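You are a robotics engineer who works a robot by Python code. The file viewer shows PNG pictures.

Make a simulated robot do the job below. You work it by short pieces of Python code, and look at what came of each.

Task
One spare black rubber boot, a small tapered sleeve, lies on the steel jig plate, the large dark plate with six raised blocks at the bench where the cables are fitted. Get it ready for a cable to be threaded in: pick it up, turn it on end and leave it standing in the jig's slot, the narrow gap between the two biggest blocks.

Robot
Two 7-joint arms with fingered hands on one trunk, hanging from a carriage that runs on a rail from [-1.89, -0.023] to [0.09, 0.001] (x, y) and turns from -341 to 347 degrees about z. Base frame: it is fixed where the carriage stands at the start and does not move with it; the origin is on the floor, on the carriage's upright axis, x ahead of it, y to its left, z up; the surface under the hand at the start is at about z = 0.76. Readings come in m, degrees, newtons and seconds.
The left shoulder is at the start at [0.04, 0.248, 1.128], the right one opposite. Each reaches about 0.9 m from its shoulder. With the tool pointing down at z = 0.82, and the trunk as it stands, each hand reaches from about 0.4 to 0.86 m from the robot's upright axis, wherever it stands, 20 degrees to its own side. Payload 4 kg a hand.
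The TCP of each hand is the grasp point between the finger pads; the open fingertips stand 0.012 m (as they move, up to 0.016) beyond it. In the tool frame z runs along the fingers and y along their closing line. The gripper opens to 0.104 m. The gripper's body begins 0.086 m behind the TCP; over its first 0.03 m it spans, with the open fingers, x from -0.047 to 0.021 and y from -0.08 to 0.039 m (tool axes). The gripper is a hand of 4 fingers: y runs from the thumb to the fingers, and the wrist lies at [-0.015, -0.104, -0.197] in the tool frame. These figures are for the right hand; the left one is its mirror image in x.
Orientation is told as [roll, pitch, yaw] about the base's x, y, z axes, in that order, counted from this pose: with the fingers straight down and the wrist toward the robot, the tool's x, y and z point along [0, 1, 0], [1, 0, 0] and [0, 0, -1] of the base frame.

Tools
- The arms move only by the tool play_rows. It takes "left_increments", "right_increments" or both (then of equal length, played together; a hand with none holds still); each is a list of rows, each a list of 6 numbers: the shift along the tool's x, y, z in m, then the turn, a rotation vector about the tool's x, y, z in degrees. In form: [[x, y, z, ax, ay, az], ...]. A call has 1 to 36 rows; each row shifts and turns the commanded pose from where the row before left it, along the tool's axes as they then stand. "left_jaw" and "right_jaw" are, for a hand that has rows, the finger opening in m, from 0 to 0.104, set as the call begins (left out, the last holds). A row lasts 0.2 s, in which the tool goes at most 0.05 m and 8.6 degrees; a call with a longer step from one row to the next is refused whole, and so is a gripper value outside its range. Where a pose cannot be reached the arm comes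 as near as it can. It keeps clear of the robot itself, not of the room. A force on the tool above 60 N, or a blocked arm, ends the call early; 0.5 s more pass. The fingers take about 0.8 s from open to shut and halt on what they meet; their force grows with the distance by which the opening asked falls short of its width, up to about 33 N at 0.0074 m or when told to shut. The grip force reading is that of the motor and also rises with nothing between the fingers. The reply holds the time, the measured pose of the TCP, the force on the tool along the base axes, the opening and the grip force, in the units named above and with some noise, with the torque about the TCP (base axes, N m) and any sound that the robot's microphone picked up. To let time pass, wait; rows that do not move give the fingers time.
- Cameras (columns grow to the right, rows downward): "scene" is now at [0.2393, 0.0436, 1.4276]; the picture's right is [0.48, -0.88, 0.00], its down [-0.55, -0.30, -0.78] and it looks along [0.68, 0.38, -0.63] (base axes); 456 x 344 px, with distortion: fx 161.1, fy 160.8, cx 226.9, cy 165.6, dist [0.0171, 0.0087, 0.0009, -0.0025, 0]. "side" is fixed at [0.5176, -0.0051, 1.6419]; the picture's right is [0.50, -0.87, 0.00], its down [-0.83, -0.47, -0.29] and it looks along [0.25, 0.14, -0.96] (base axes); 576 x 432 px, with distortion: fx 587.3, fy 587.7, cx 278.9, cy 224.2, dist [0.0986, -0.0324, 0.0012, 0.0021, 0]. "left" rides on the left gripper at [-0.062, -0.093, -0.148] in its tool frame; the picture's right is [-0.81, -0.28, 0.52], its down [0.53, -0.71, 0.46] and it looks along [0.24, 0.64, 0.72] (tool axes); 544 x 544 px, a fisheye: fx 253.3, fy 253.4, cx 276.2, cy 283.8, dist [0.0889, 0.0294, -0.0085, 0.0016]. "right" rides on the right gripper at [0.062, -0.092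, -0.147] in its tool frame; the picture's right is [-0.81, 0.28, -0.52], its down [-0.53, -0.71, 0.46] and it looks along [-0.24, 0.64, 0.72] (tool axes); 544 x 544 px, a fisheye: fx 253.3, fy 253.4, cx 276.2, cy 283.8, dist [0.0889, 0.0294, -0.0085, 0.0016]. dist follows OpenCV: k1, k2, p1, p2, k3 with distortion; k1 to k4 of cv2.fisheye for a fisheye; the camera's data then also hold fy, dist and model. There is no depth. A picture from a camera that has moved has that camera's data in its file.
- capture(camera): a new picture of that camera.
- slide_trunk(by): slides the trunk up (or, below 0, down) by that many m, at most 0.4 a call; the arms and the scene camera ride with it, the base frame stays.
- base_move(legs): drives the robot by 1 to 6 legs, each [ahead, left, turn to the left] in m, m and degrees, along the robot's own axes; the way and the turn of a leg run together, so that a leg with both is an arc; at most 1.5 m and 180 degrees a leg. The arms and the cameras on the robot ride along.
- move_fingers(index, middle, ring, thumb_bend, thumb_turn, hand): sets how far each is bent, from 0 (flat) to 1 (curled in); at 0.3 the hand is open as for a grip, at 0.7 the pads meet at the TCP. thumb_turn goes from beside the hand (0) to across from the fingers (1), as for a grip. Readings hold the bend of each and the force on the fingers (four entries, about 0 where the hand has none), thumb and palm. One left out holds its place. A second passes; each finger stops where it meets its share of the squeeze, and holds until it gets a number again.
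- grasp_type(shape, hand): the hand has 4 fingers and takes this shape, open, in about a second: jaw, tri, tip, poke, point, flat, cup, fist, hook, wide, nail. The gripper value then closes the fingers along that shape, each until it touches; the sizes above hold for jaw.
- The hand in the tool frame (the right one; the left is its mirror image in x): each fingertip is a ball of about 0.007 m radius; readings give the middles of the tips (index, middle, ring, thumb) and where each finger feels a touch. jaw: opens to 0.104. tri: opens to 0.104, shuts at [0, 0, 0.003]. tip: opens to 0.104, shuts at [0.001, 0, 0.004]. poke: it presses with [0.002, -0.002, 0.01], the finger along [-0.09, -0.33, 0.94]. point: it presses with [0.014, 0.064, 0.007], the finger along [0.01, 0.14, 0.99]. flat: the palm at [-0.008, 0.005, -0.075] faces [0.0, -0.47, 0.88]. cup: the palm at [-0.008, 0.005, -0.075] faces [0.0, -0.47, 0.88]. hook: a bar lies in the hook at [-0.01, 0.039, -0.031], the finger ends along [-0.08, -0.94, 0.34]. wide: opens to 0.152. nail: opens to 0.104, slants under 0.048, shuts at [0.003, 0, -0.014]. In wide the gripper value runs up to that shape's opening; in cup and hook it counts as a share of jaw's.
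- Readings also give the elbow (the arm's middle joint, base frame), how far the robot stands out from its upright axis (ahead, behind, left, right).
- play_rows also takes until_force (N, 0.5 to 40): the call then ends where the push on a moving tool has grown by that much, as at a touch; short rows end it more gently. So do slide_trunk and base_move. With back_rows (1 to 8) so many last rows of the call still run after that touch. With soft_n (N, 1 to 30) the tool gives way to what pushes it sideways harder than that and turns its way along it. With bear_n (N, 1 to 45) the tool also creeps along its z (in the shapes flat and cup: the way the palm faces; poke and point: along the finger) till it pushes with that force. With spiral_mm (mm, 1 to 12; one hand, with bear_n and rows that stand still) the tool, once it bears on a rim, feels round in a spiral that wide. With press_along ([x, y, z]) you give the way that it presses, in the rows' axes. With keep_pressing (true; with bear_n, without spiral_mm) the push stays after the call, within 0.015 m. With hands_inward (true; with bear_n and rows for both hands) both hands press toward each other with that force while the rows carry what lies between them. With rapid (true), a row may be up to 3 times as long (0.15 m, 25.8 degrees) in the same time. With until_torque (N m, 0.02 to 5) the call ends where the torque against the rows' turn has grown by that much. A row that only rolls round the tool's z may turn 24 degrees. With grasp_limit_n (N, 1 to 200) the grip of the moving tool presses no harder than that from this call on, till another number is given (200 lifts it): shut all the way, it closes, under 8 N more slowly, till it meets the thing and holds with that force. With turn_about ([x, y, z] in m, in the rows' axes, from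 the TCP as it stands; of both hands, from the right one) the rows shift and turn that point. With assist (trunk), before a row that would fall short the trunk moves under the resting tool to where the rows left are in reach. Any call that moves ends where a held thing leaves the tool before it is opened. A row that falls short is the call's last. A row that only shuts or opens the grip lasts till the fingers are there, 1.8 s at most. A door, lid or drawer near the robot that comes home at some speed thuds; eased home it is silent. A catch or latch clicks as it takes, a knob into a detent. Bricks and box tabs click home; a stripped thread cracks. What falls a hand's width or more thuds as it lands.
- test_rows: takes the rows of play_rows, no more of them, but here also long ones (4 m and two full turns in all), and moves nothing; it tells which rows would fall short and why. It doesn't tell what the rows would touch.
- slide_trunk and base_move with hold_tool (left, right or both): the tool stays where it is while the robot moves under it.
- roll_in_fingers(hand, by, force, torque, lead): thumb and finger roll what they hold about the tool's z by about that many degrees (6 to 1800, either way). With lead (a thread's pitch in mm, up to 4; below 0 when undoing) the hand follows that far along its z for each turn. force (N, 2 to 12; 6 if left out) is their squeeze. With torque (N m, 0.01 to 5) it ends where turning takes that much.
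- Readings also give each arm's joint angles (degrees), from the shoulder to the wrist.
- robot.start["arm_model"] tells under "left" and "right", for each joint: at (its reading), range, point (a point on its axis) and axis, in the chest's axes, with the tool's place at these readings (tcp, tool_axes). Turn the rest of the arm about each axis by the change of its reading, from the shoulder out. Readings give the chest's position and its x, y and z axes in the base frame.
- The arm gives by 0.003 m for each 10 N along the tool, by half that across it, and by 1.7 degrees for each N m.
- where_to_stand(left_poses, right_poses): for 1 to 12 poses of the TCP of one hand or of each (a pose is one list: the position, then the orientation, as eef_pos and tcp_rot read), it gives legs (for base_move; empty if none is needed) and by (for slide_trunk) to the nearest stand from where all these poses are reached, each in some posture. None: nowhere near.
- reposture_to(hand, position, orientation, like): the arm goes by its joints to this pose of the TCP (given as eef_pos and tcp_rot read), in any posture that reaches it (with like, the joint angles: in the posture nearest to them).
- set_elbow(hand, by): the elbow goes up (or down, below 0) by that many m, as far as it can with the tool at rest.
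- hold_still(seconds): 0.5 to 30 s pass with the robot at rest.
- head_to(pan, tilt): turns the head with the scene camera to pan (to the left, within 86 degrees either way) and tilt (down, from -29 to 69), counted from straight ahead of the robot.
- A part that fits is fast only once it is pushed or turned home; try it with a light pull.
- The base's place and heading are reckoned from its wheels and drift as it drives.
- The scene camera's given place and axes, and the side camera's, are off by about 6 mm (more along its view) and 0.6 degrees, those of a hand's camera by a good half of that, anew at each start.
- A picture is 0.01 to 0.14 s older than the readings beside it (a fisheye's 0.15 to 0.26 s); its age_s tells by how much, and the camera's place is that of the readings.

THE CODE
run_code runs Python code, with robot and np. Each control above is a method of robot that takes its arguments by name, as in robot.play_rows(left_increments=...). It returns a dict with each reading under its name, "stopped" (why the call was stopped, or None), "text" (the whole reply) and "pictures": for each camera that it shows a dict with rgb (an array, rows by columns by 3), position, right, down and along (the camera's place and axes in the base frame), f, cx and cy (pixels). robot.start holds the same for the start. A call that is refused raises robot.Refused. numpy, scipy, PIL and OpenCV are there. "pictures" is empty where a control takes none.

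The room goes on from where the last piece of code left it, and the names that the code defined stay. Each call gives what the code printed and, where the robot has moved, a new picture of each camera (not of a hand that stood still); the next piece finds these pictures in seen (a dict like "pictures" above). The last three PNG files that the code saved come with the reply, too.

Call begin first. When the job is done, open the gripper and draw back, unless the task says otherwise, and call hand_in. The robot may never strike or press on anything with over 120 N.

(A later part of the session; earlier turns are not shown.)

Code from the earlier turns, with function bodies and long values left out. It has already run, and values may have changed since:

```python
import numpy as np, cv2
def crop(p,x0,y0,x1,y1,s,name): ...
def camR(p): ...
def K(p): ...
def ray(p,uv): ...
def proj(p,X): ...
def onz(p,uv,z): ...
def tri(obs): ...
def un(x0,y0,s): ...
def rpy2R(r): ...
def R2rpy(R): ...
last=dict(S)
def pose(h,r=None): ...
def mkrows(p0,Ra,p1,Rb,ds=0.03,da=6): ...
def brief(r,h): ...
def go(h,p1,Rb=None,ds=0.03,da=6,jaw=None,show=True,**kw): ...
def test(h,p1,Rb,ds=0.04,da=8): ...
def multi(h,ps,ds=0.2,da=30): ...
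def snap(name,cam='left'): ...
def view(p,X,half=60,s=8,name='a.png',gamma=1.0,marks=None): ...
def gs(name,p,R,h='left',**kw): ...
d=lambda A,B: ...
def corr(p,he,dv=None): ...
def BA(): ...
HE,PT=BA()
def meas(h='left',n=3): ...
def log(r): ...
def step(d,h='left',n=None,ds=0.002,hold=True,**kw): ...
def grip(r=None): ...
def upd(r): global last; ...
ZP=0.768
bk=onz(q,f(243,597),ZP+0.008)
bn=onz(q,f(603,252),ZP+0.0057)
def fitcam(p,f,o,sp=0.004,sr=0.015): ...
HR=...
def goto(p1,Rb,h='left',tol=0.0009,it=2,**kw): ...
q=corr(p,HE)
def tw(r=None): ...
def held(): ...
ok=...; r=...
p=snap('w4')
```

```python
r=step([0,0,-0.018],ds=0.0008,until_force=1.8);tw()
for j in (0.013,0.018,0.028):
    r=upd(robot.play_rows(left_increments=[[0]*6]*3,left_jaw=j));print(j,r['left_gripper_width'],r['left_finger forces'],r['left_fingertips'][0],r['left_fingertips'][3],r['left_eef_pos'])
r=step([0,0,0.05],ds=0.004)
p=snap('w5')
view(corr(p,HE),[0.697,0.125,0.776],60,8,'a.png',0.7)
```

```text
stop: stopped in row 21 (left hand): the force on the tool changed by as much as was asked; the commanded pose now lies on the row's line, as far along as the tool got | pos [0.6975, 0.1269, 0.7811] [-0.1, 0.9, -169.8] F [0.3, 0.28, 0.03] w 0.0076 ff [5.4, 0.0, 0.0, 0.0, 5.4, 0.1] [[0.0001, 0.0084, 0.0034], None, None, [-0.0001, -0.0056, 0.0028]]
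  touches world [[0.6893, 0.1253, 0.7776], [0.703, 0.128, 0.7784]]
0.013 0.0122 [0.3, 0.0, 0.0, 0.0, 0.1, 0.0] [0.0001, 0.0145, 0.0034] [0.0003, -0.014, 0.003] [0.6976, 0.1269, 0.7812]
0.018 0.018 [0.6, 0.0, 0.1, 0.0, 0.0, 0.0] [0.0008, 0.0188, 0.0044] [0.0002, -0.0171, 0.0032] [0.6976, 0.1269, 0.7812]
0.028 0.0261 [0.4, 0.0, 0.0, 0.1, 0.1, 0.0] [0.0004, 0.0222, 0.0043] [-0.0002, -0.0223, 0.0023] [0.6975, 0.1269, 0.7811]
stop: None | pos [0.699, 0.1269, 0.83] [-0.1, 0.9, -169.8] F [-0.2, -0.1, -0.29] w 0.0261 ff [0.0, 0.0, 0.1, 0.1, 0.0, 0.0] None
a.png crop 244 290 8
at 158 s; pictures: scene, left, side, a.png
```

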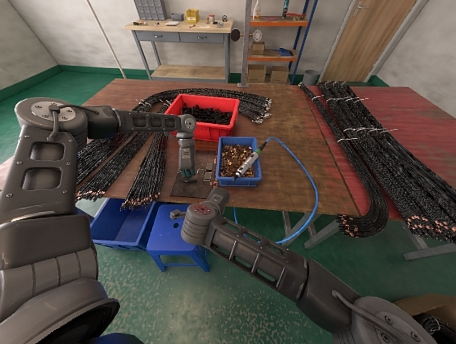

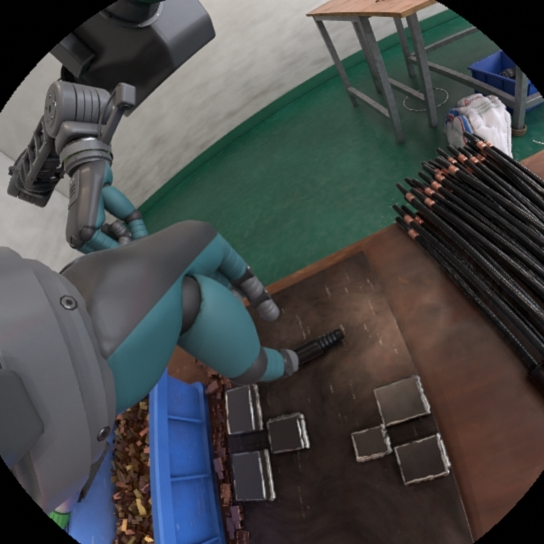

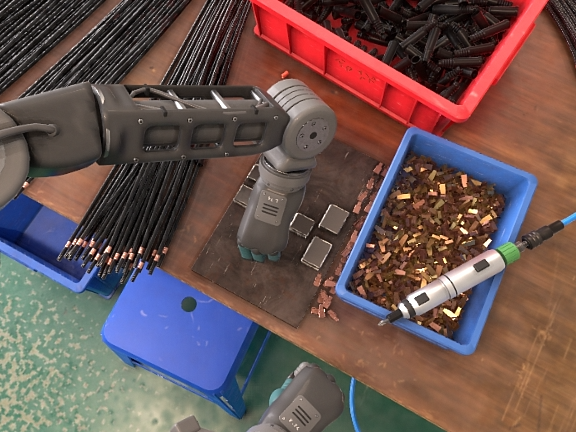

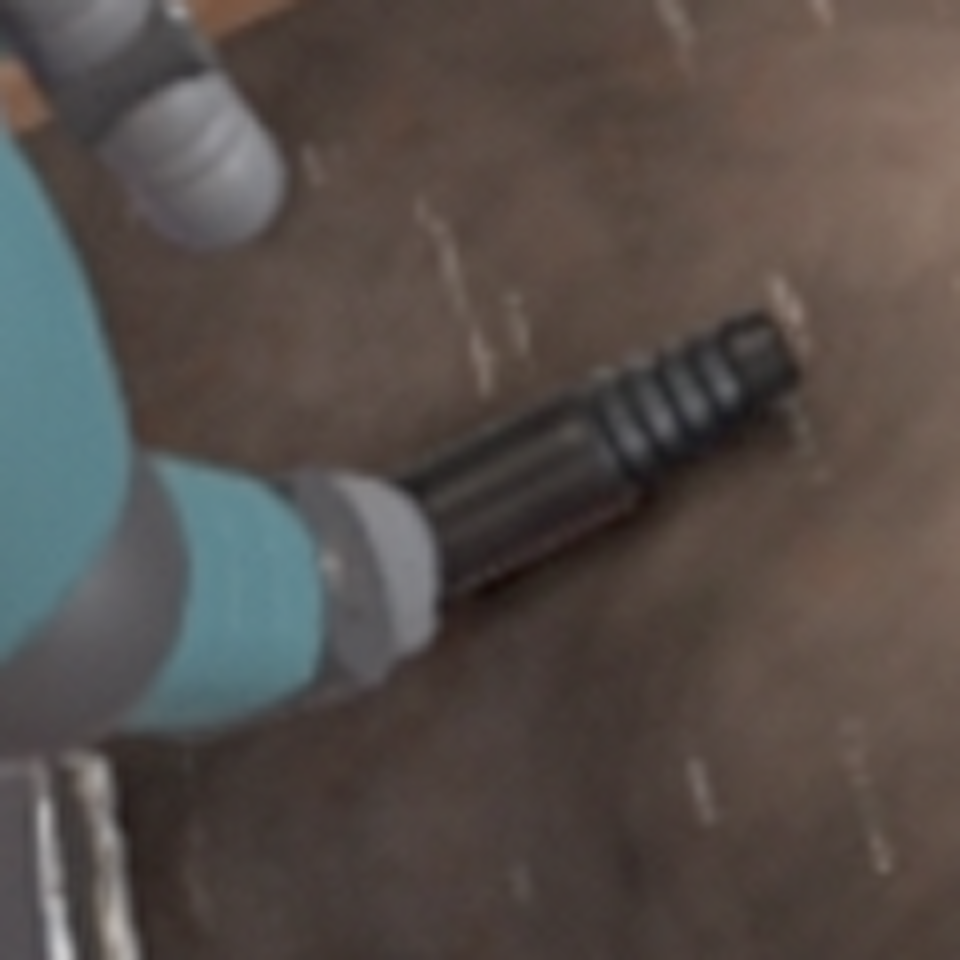

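```python
r=go('left',[0.74,0.11,0.87],[10,0,-140],ds=0.015)
r=go('left',[0.765,0.07,0.855],[67,0,-125],ds=0.015,da=5)
goto([0.765,0.052,0.83],[67,0,-125],ds=0.004,until_force=3)
p=snap('w6');print(p['position'],last['left_joint angles'])
view(corr(p,HE),[0.765,0.05,0.79],60,8,'a.png',0.7,marks=list(PT.values()))
p=snap('r2','right');view(corr(p,HR),[0.72,0.12,0.81],90,5,'b.png',0.7,marks=list(PT.values()))
```

```text
t 159.2 stopped None left pos [0.7414, 0.1089, 0.8708] rot [10.1, -0.1, -139.9] F [-0.4, 0.4, 0.5] w 0.0261 ff 0.0
t 162.1 stopped None left pos [0.7644, 0.0692, 0.8545] rot [67.2, 0.2, -125.0] F [0.0, -0.5, 0.3] w 0.0261 ff 0.0
t 167.2 at [0.7651 0.0515 0.8306] [  67.4   -0.2 -125.1] F [-0.41, -0.02, -0.25] elbow [0.3638, 0.4014, 0.9171] w 0.0261
[0.6867 0.2208 0.8308] [-26.4, 45.7, 27.5, 103.9, 113.1, -47.3, -143.9]
a.png crop 268 253 8
b.png crop 52 91 5
at 167 s; pictures: scene, left, side, a.png, b.png
```

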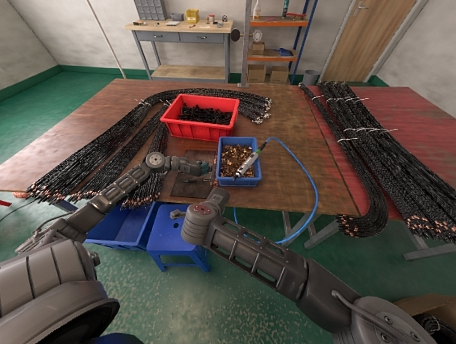

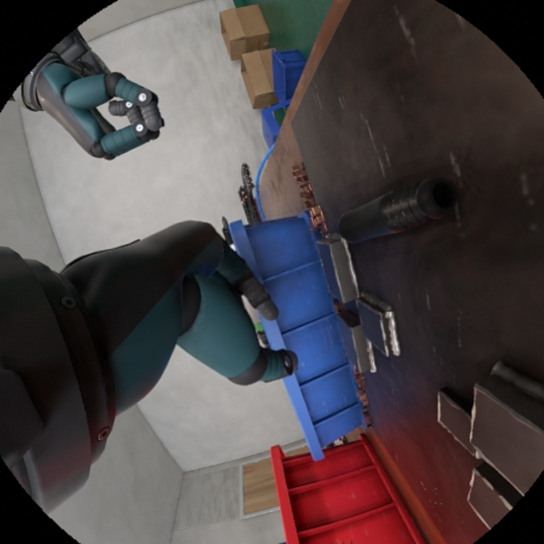

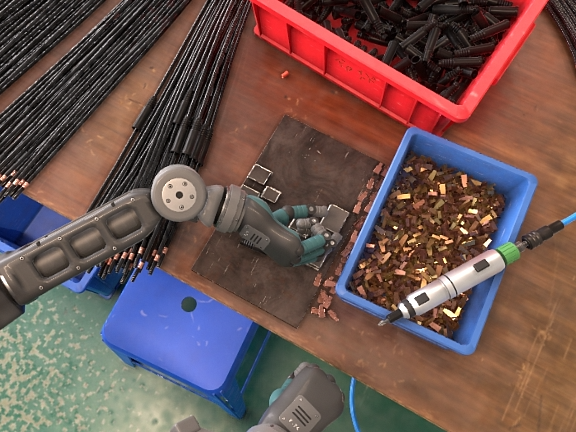

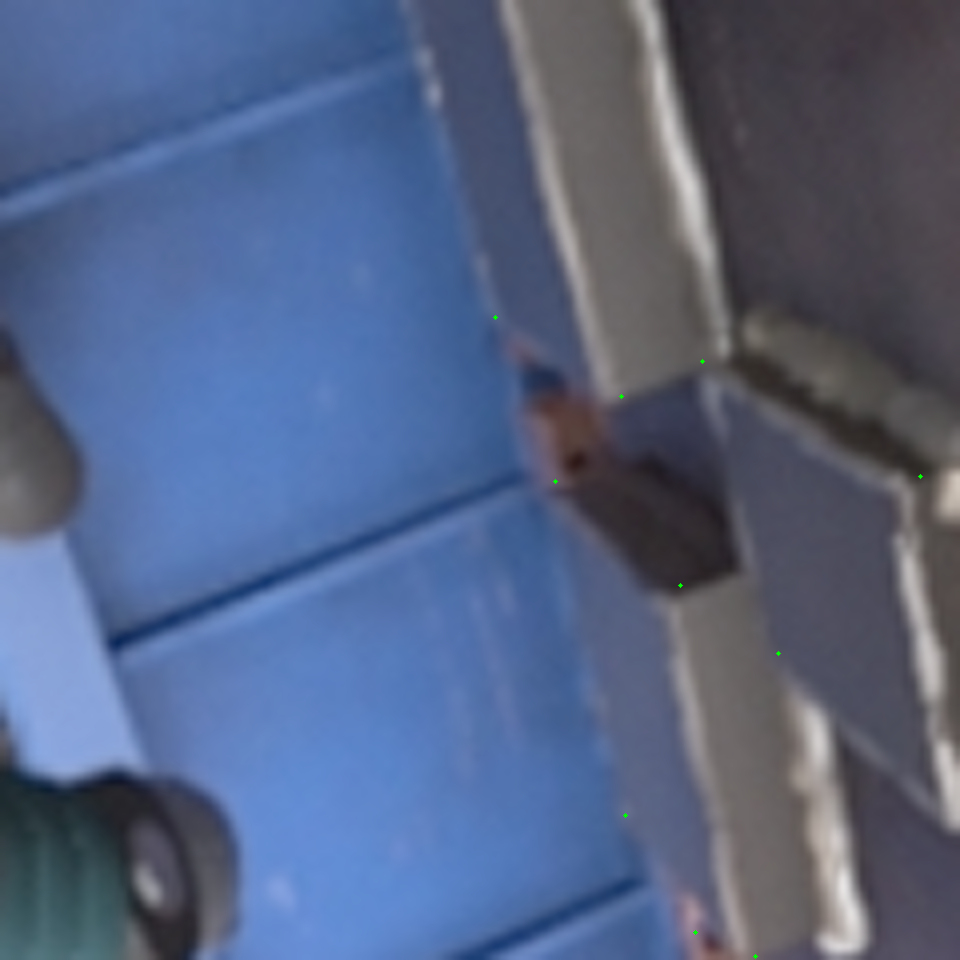

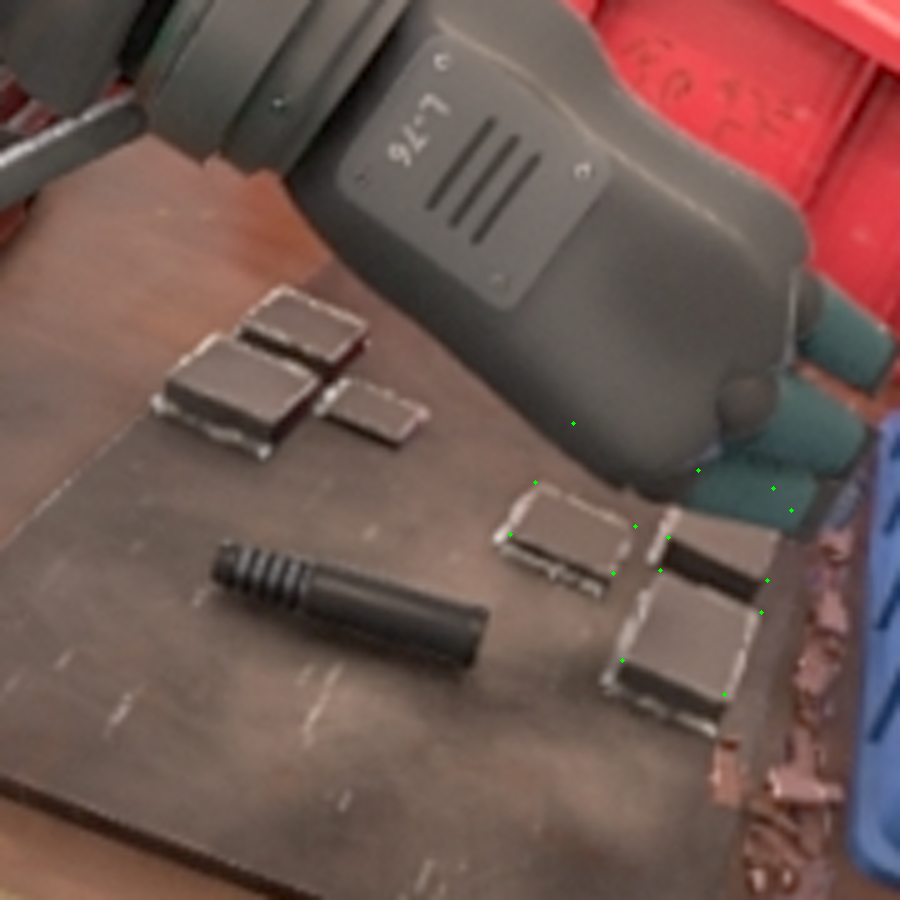

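```python
print(multi('right',[([0.575,-0.088,0.82],[0,-45,-25])],0.03,6))
r=go('right',[0.575,-0.088,0.82],[0,-45,-25],ds=0.01,da=3,until_force=5)
r=upd(robot.hold_still(seconds=0.6));print(r['right_elbow'])
p=snap('r3','right');print(p['position'])
view(corr(p,HR),[0.73,0.14,0.81],100,5,'b.png',0.7,marks=list(PT.values()))
```

```text
7 right hand would fall short: row 7 (row 7: joint 2, 5 at its end (1 is at the shoulder); short by 0.011 m and 5.0 degrees; another posture of the arm reaches the last pose; with assist the robot looks for a place from which the rows are in reach)
right fingertips at the last pose, as now bent (base frame): [[0.538, -0.066, 0.857], [0.53, -0.079, 0.856], [0.519, -0.09, 0.858], [0.582, -0.07, 0.847]]
t 170.2 stopped None right pos [0.5712, -0.0838, 0.8265] rot [-0.8, -40.1, -23.2] F [0.5, 0.3, -0.4] w 0.0 ff 0.1
[0.2765, -0.2803, 1.1183]
[0.4467 0.0406 0.8783]
b.png crop 0 69 5
at 171 s; pictures: scene, right, side, b.png
```

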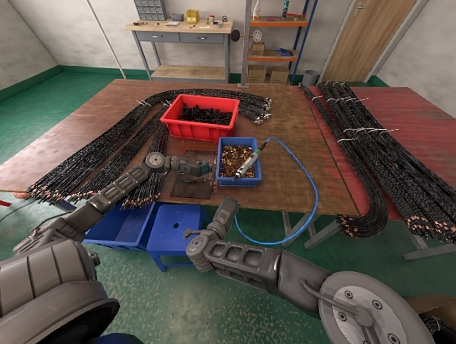

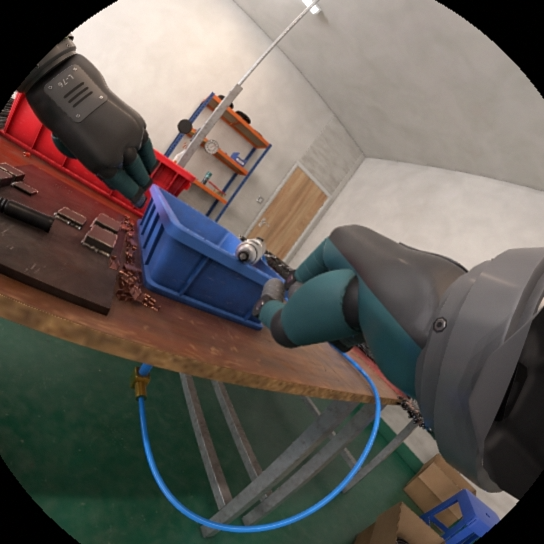

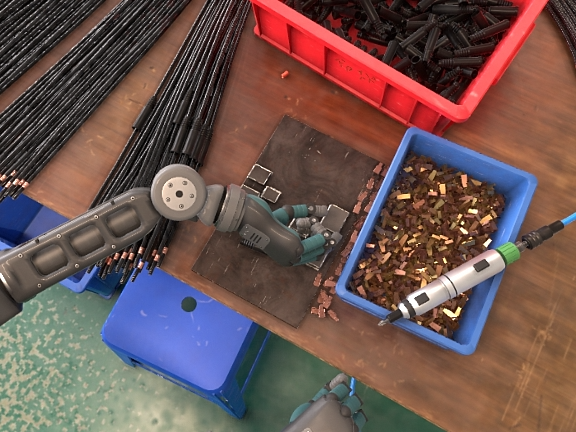

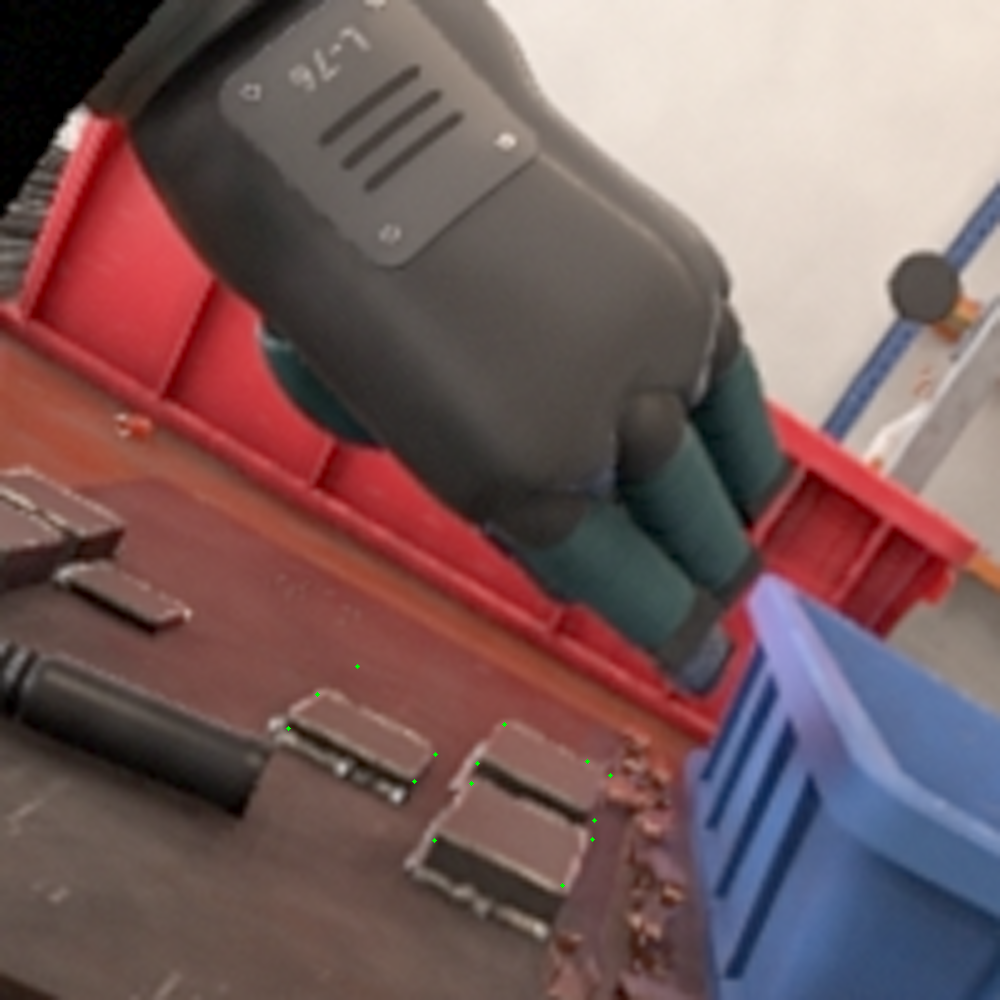

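```python
r=upd(robot.set_elbow(hand='left',by=0.07));print(r['left_elbow'],r['left_joint angles'],r['left_eef_pos'])
r=step([0,0,-0.028],ds=0.0012,until_force=2.0);print(r['left_elbow'],r['left_joint angles'])
p=snap('w7');print(p['position'])
view(corr(p,HE),[0.765,0.05,0.79],60,8,'a.png',0.7,marks=list(PT.values()))
p=snap('r4','right')
view(corr(p,HR),[0.765,0.05,0.79],50,10,'b.png',0.7,marks=list(PT.values()))
s=snap('s5','side');crop(s,270,170,370,280,9,'c.png')
```

```text
[0.4002, 0.4348, 0.9966] [-38.8, 60.9, 25.0, 103.6, 137.7, -34.4, -158.5] [0.7645, 0.052, 0.8301]
stop: None | pos [0.7643, 0.0528, 0.8027] [67.4, -0.2, -125.1] F [0.04, -0.29, 0.06] w 0.0261 ff [0.0, 0.1, 0.1, 0.1, 0.1, 0.1] None
[0.3804, 0.4166, 0.9513] [-30.3, 52.2, 21.6, 100.3, 126.2, -40.1, -155.2]
[0.6862 0.2224 0.8014]
a.png crop 231 265 8
b.png crop 61 173 10
at 178 s; pictures: scene, left, side, a.png, b.png, c.png
```

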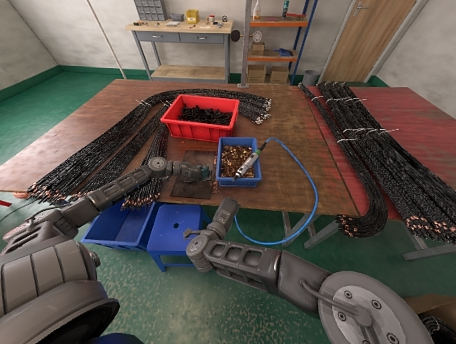

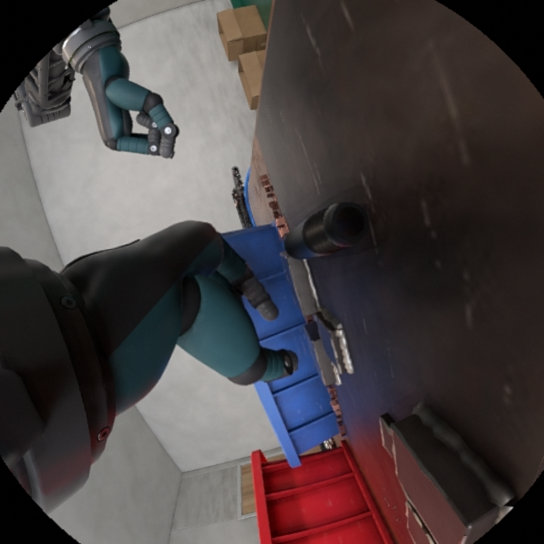

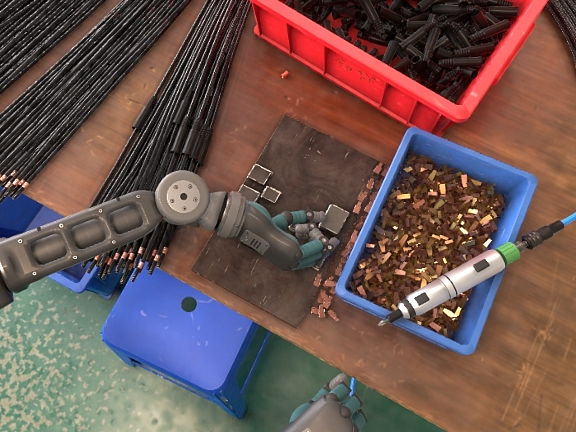

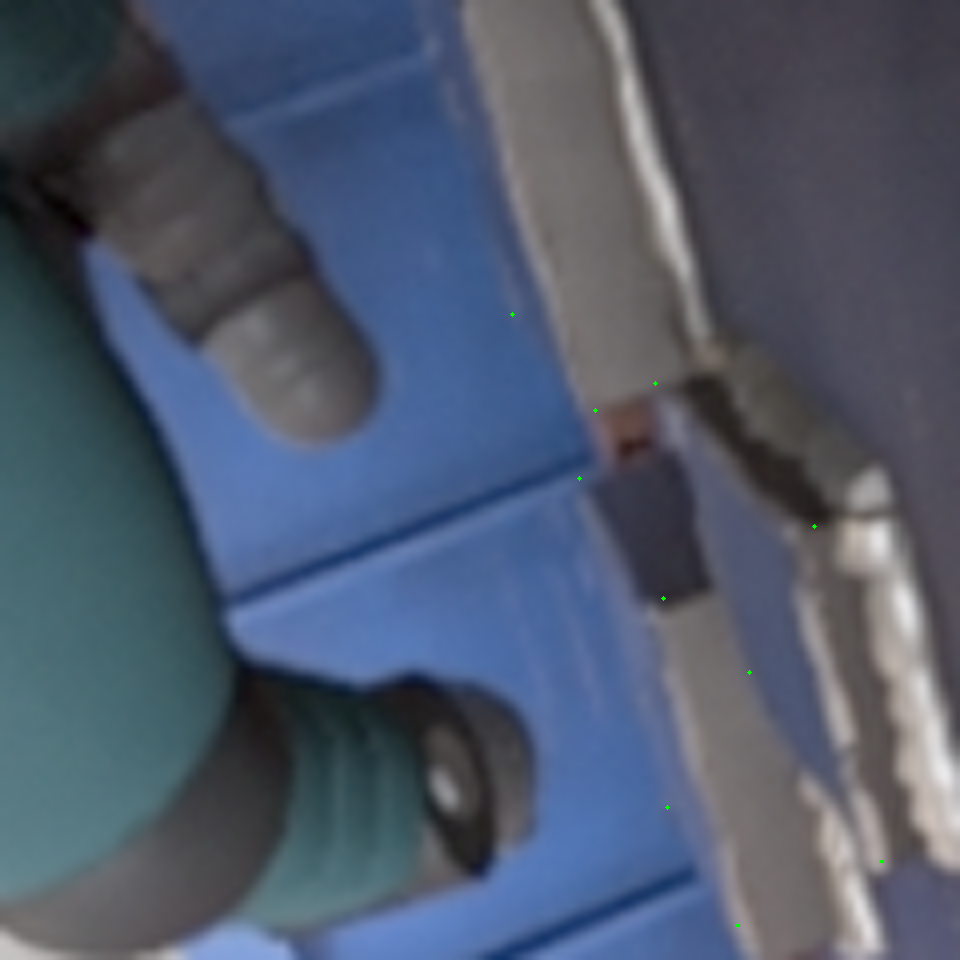

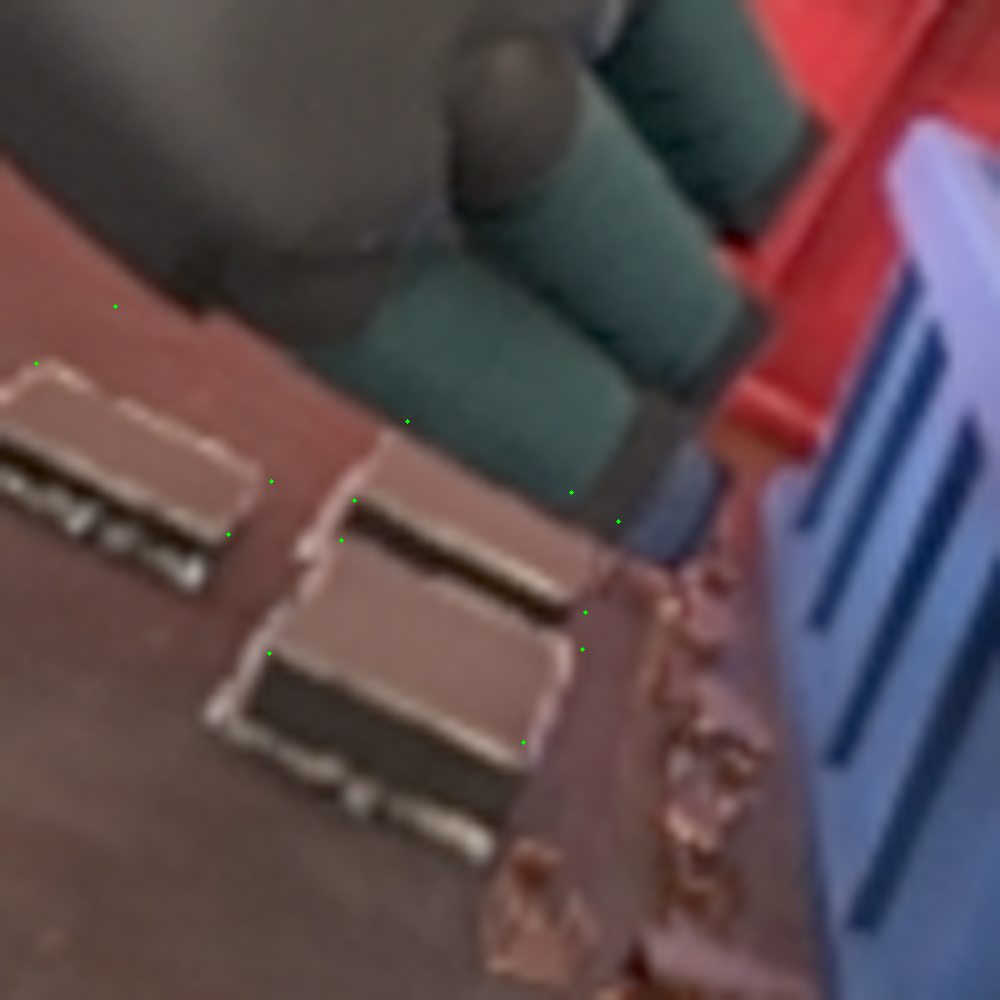

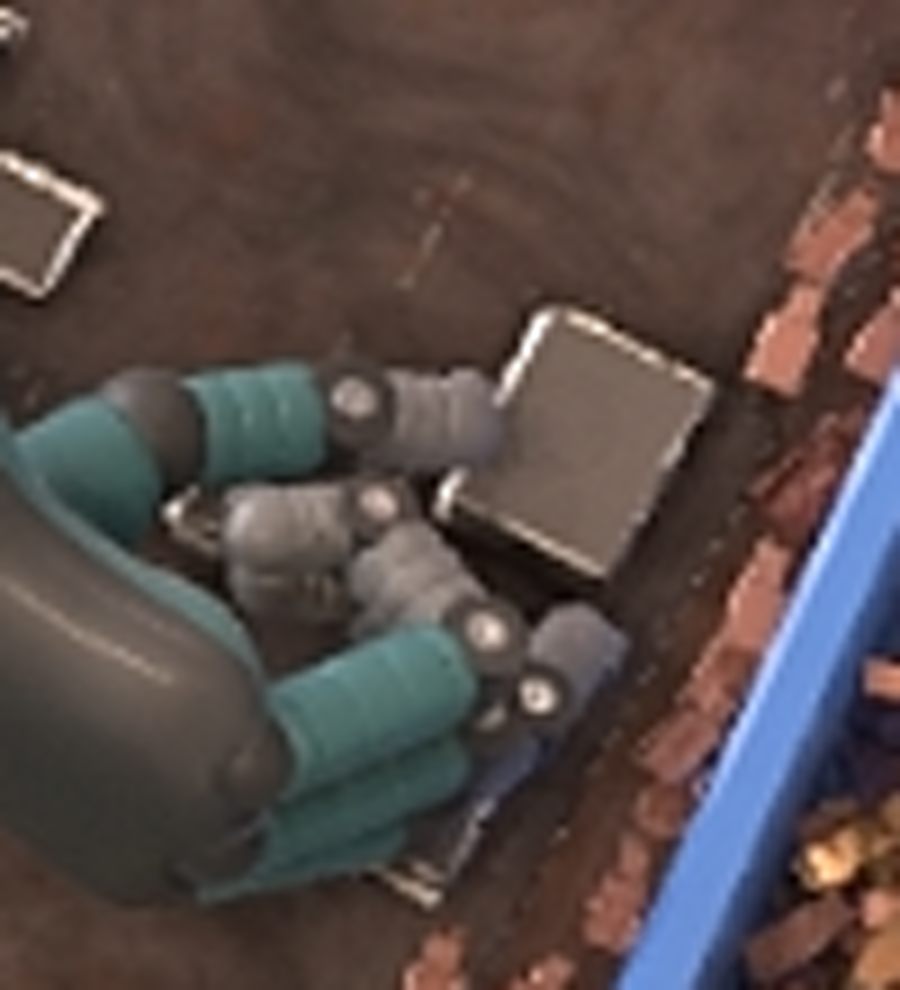

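```python
r=step([0,0.005,0.05],ds=0.005)
r=go('left',[0.745,0.11,0.87],[20,0,-65],ds=0.015)
r=goto([0.70,0.165,0.825],[-24,1.5,10],ds=0.015,it=0)
p=snap('w8');q=corr(p,HE)
f=view(q,[0.695,0.127,0.776],60,8,'a.png',0.7)
```

```text
stop: None | pos [0.7633, 0.0591, 0.8501] [67.4, -0.2, -125.1] F [-0.13, -0.29, -0.14] w 0.0261 ff [0.0, 0.0, 0.0, 0.0, 0.1, 0.0] None
t 184.0 stopped None left pos [0.7463, 0.1073, 0.871] rot [20.0, 0.4, -64.6] F [-0.7, 0.0, -0.2] w 0.0261 ff 0.1
t 188.0 at [0.7012 0.1664 0.8276] [-24.    1.6   9.5] F [0.09, 0.11, -0.08] elbow [0.2878, 0.4095, 0.9112] w 0.0261
a.png crop 269 296 8
at 188 s; pictures: scene, left, side, a.png
```

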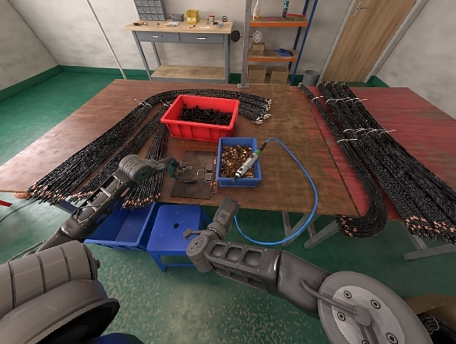

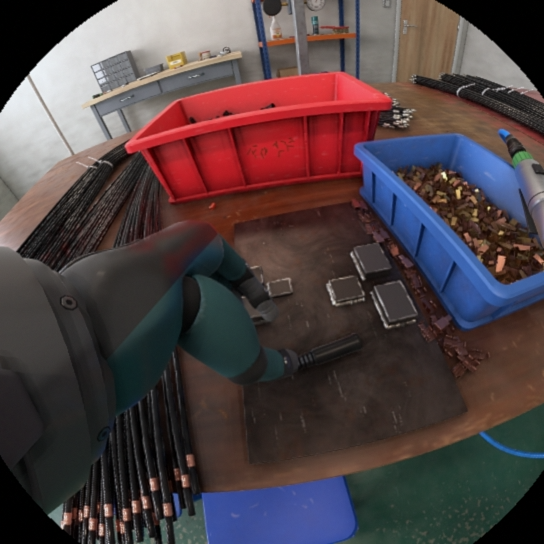

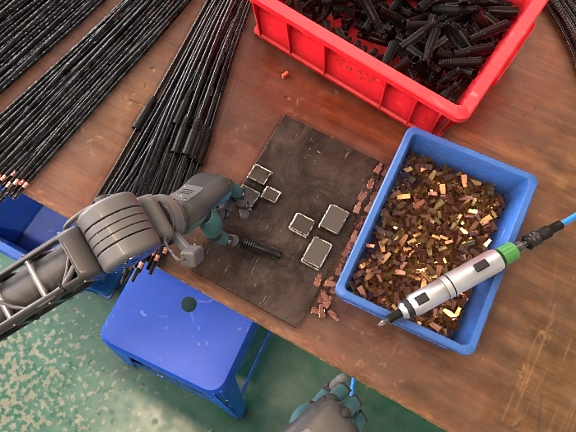

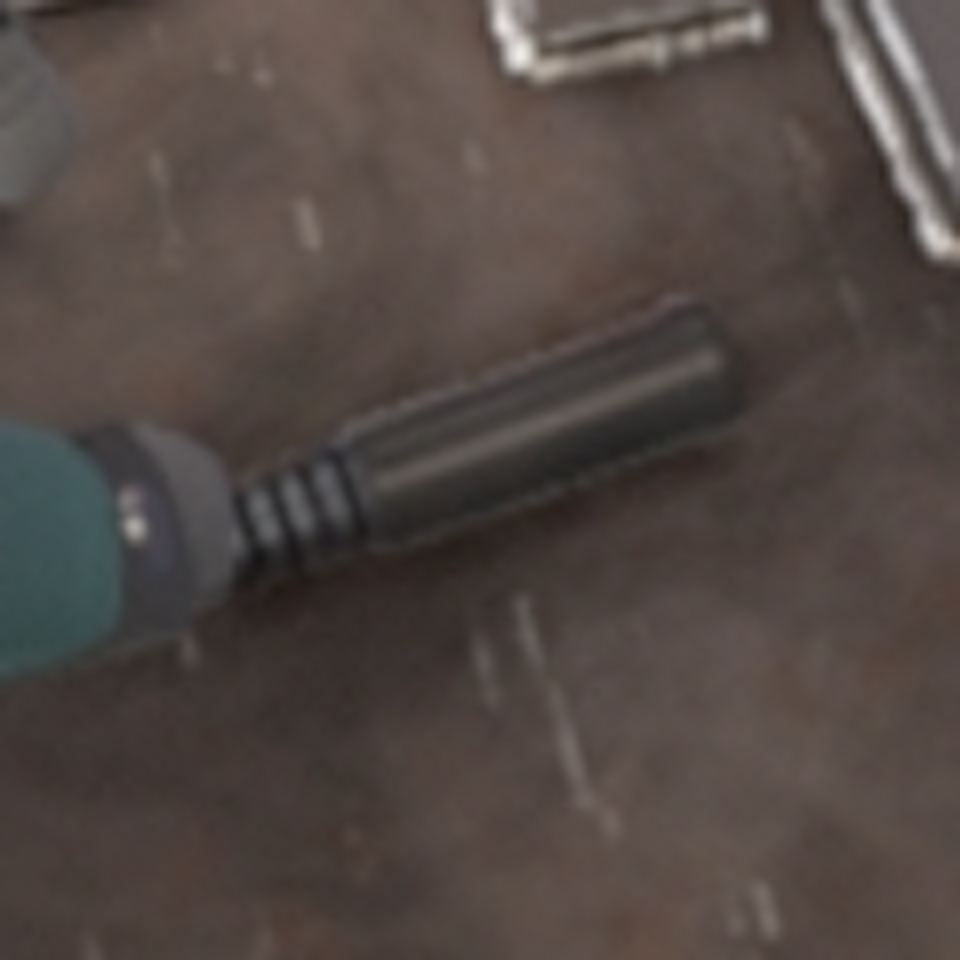

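```python
bk=onz(q,f(718,358),ZP+0.0082);bs=onz(q,f(360,488),ZP+0.007)
print(bk,bs,np.linalg.norm(bk-bs),'dia',np.linalg.norm(onz(q,f(688,295),ZP+0.008)-onz(q,f(742,420),ZP+0.008)))
ax=bs-bk;ax[2]=0;ax/=np.linalg.norm(ax);yw=np.degrees(np.arctan2(-ax[0],ax[1]));print('yaw',yw)
Rp=rpy2R([-24,1.5,yw])
gp=bk+0.036*ax;gp[2]=0.7765
tcp_pick=gp-Rp@np.array([0,0.0003,0.004]);print(gp,tcp_pick)
r=upd(robot.set_elbow(hand='left',by=0.05))
goto(tcp_pick+[0,0,0.018],Rp,ds=0.008)
r=step([0,0,-0.011],until_force=2.5)
pp,_=pose('left');d_=(tcp_pick-pp)*0.6
r=step([d_[0],d_[1],-0.012],ds=0.0008,until_force=2.5);tw()
p=snap('w9');crop(p,227,274,347,394,8,'a.png')
```

```text
[0.704  0.0977 0.7762] [0.6976 0.1409 0.775 ] 0.04361508197541373 dia 0.016562881223028705
yaw 8.542126976333133
[0.6987 0.1333 0.7765] [0.6983 0.1349 0.7802]
t 193.8 at [0.6979 0.1349 0.7986] [-24.1   1.    8.6] F [-0.01, -0.03, 0.07] elbow [0.3153, 0.4338, 0.9494] w 0.0261
stop: None | pos [0.6996, 0.135, 0.7887] [-24.1, 1.0, 8.6] F [-0.05, -0.37, -0.1] w 0.0261 ff [0.1, 0.0, 0.1, 0.1, 0.1, 0.0] None
stop: stopped in row 13 (left hand): the force on the tool changed by as much as was asked; the commanded pose now lies on the row's line, as far along as the tool got | pos [0.6999, 0.1358, 0.7805] [-24.1, 1.0, 8.6] F [0.09, 0.25, 0.88] w 0.0291 ff [0.6, 0.1, 0.0, 0.1, 0.1, 0.0] [[0.0054, 0.0221, 0.011], None, None, None]
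  touches world [[0.7215, 0.1395, 0.7679]]
at 200 s; pictures: scene, left, side, a.png
```

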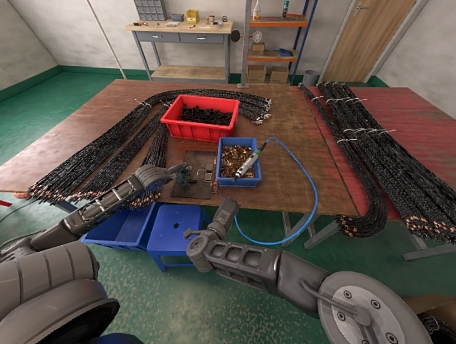

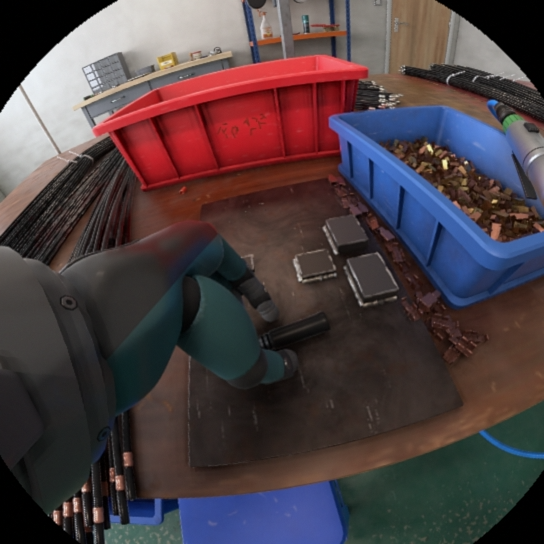

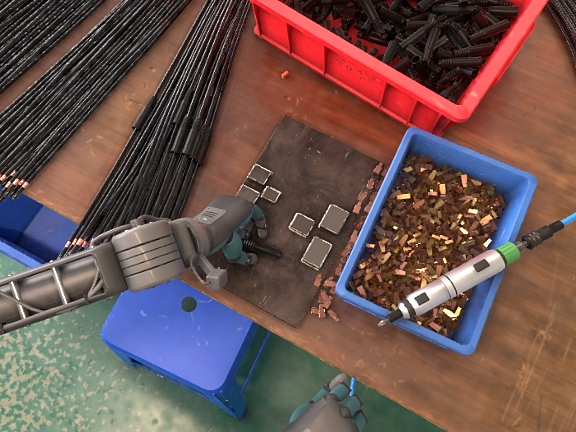

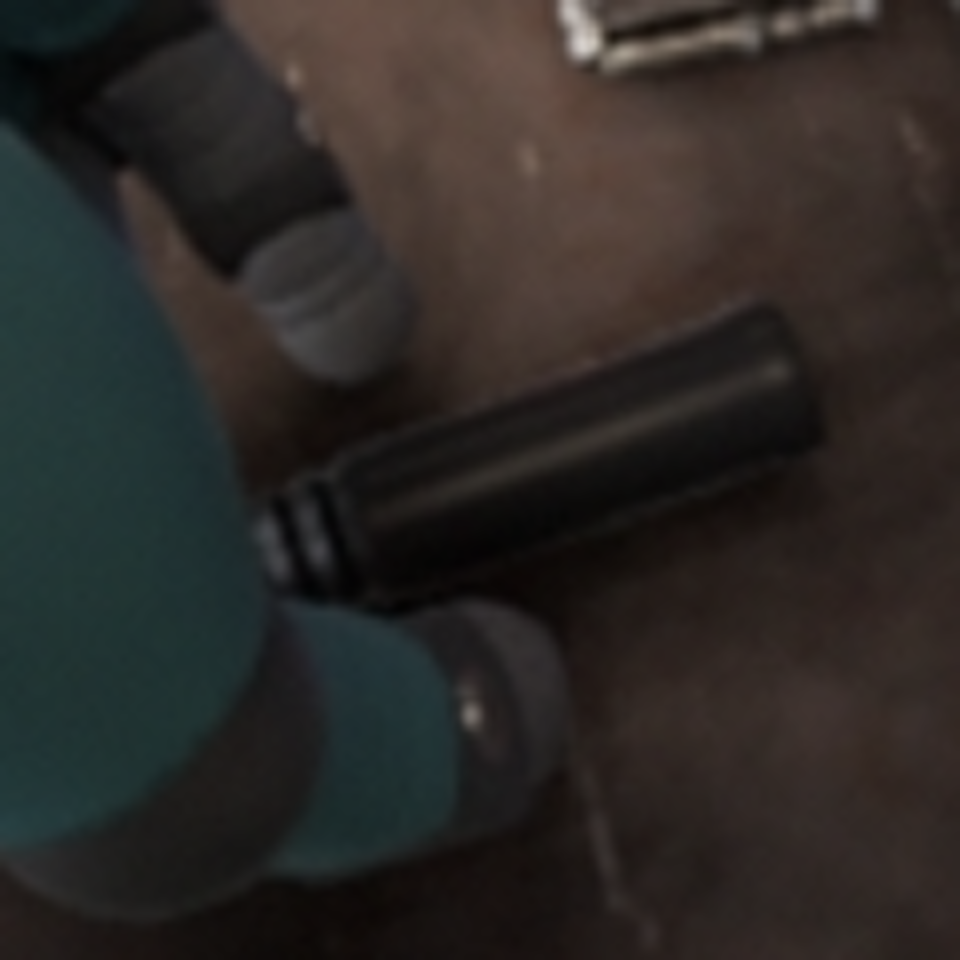

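```python
r=step([-0.0008,-0.0004,-0.001],n=3);tw()
r=upd(robot.play_rows(left_increments=[[0]*6]*4,left_jaw=0.0,grasp_limit_n=5))
r=upd(robot.hold_still(seconds=0.8));grip();tw()
p=snap('w10');crop(p,227,274,347,394,8,'a.png')
```

```text
stop: None | pos [0.6953, 0.1353, 0.7795] [-24.1, 0.9, 8.5] F [0.61, -0.18, 2.08] w 0.0293 ff [0.4, 0.1, 0.1, 0.1, 0.9, 0.1] [[0.0056, 0.0171, 0.0103], None, None, [0.0051, -0.0187, 0.0107]]
  touches world [[0.7119, 0.1387, 0.7675], [0.6766, 0.1328, 0.7679]]
{'eef_pos': [0.6956, 0.1354, 0.7799], 'tcp_rot': [-24.1, 0.9, 8.5], 'mean force': [-0.2, -0.15, 1.19], 'gripper_width': 0.0169, 'finger_force': 3.0, 'bend': [0.66, 0.98, 0.99, 0.64, 1.0], 'finger forces': [2.5, 0.1, 0.0, 0.0, 1.0, 0.0], 'fingertips': [[-0.0007, 0.013, 0.0027], [0.0087, -0.0035, -0.0537], [0.0252, -0.0049, -0.0613], [-0.0009, -0.0131, 0.0018]], 'touch': [[0.0021, 0.0112, 0.0077], None, None, [0.0004, -0.0065, 0.0026]]}
  touches world [[0.7067, 0.1358, 0.7718], [0.6892, 0.1337, 0.7775]]
at 203 s; pictures: scene, left, side, a.png
```

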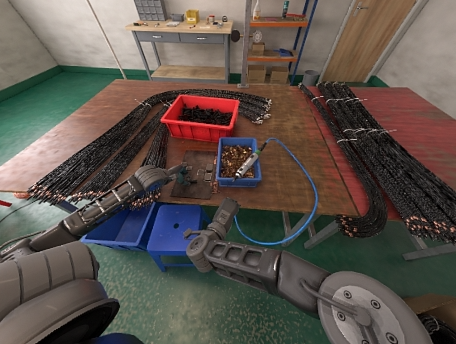

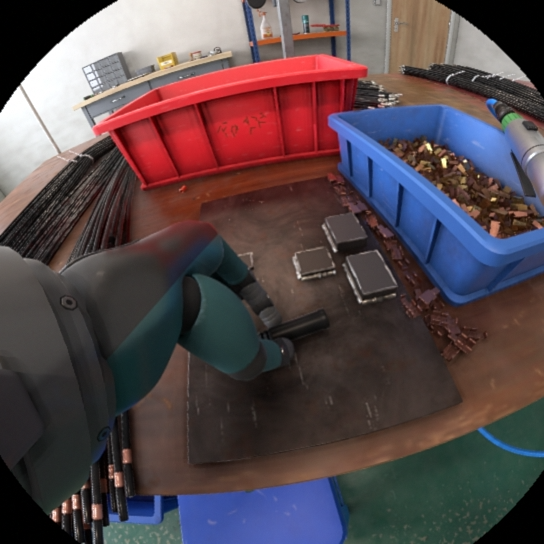

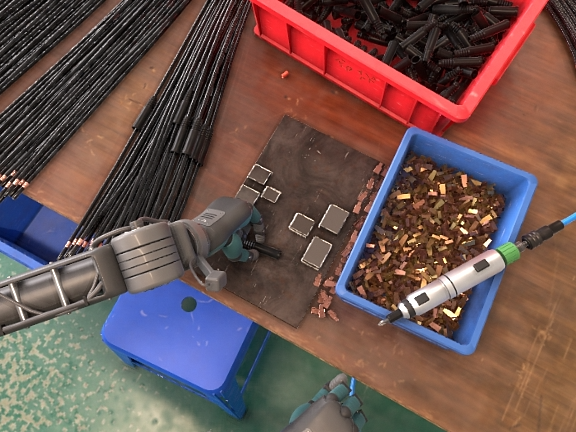

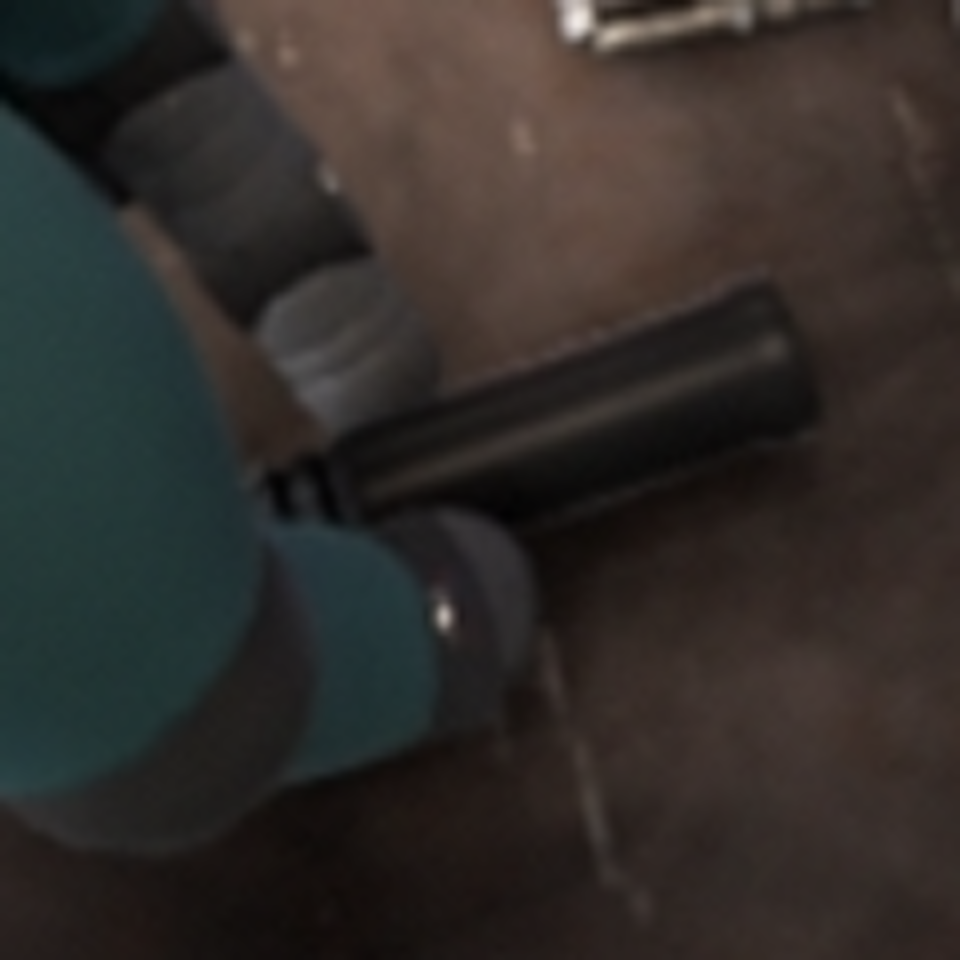

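```python
r=upd(robot.play_rows(left_increments=[[0]*6]*5,left_jaw=0.0,grasp_limit_n=5));grip();tw()
r=upd(robot.hold_still(seconds=1.0));grip();tw()
p=snap('w11');crop(p,227,274,347,394,8,'a.png')
```

```text
{'eef_pos': [0.6967, 0.1356, 0.7808], 'tcp_rot': [-24.1, 1.1, 8.6], 'mean force': [-0.24, 0.09, 2.47], 'gripper_width': 0.0106, 'finger_force': 4.9, 'bend': [0.65, 0.99, 1.0, 0.66, 1.0], 'finger forces': [5.2, 0.0, 0.0, 0.1, 4.9, 0.0], 'fingertips': [[-0.0003, 0.0117, 0.0033], [0.0075, -0.003, -0.0552], [0.0252, -0.0049, -0.0631], [-0.0005, -0.012, 0.0028]], 'touch': [[0.0014, 0.0091, 0.006], None, None, [0.001, -0.007, 0.0052]]}
  touches world [[0.7058, 0.1358, 0.7746], [0.6899, 0.1333, 0.7758]]
{'eef_pos': [0.697, 0.1355, 0.7809], 'tcp_rot': [-24.1, 1.0, 8.6], 'mean force': [-0.13, 0.11, 3.0], 'gripper_width': 0.0115, 'finger_force': 4.6, 'bend': [0.66, 0.99, 1.0, 0.66, 1.0], 'finger forces': [6.1, 0.0, 0.0, 0.1, 4.4, 0.1], 'fingertips': [[-0.0003, 0.0117, 0.0033], [0.0084, -0.0029, -0.0562], [0.0244, -0.004, -0.0641], [-0.0005, -0.012, 0.0028]], 'touch': [[0.0009, 0.0082, 0.0062], None, None, [0.0, -0.007, 0.0046]]}
  touches world [[0.7053, 0.135, 0.7747], [0.6903, 0.1326, 0.7768]]
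at 205 s; pictures: scene, left, side, a.png
```

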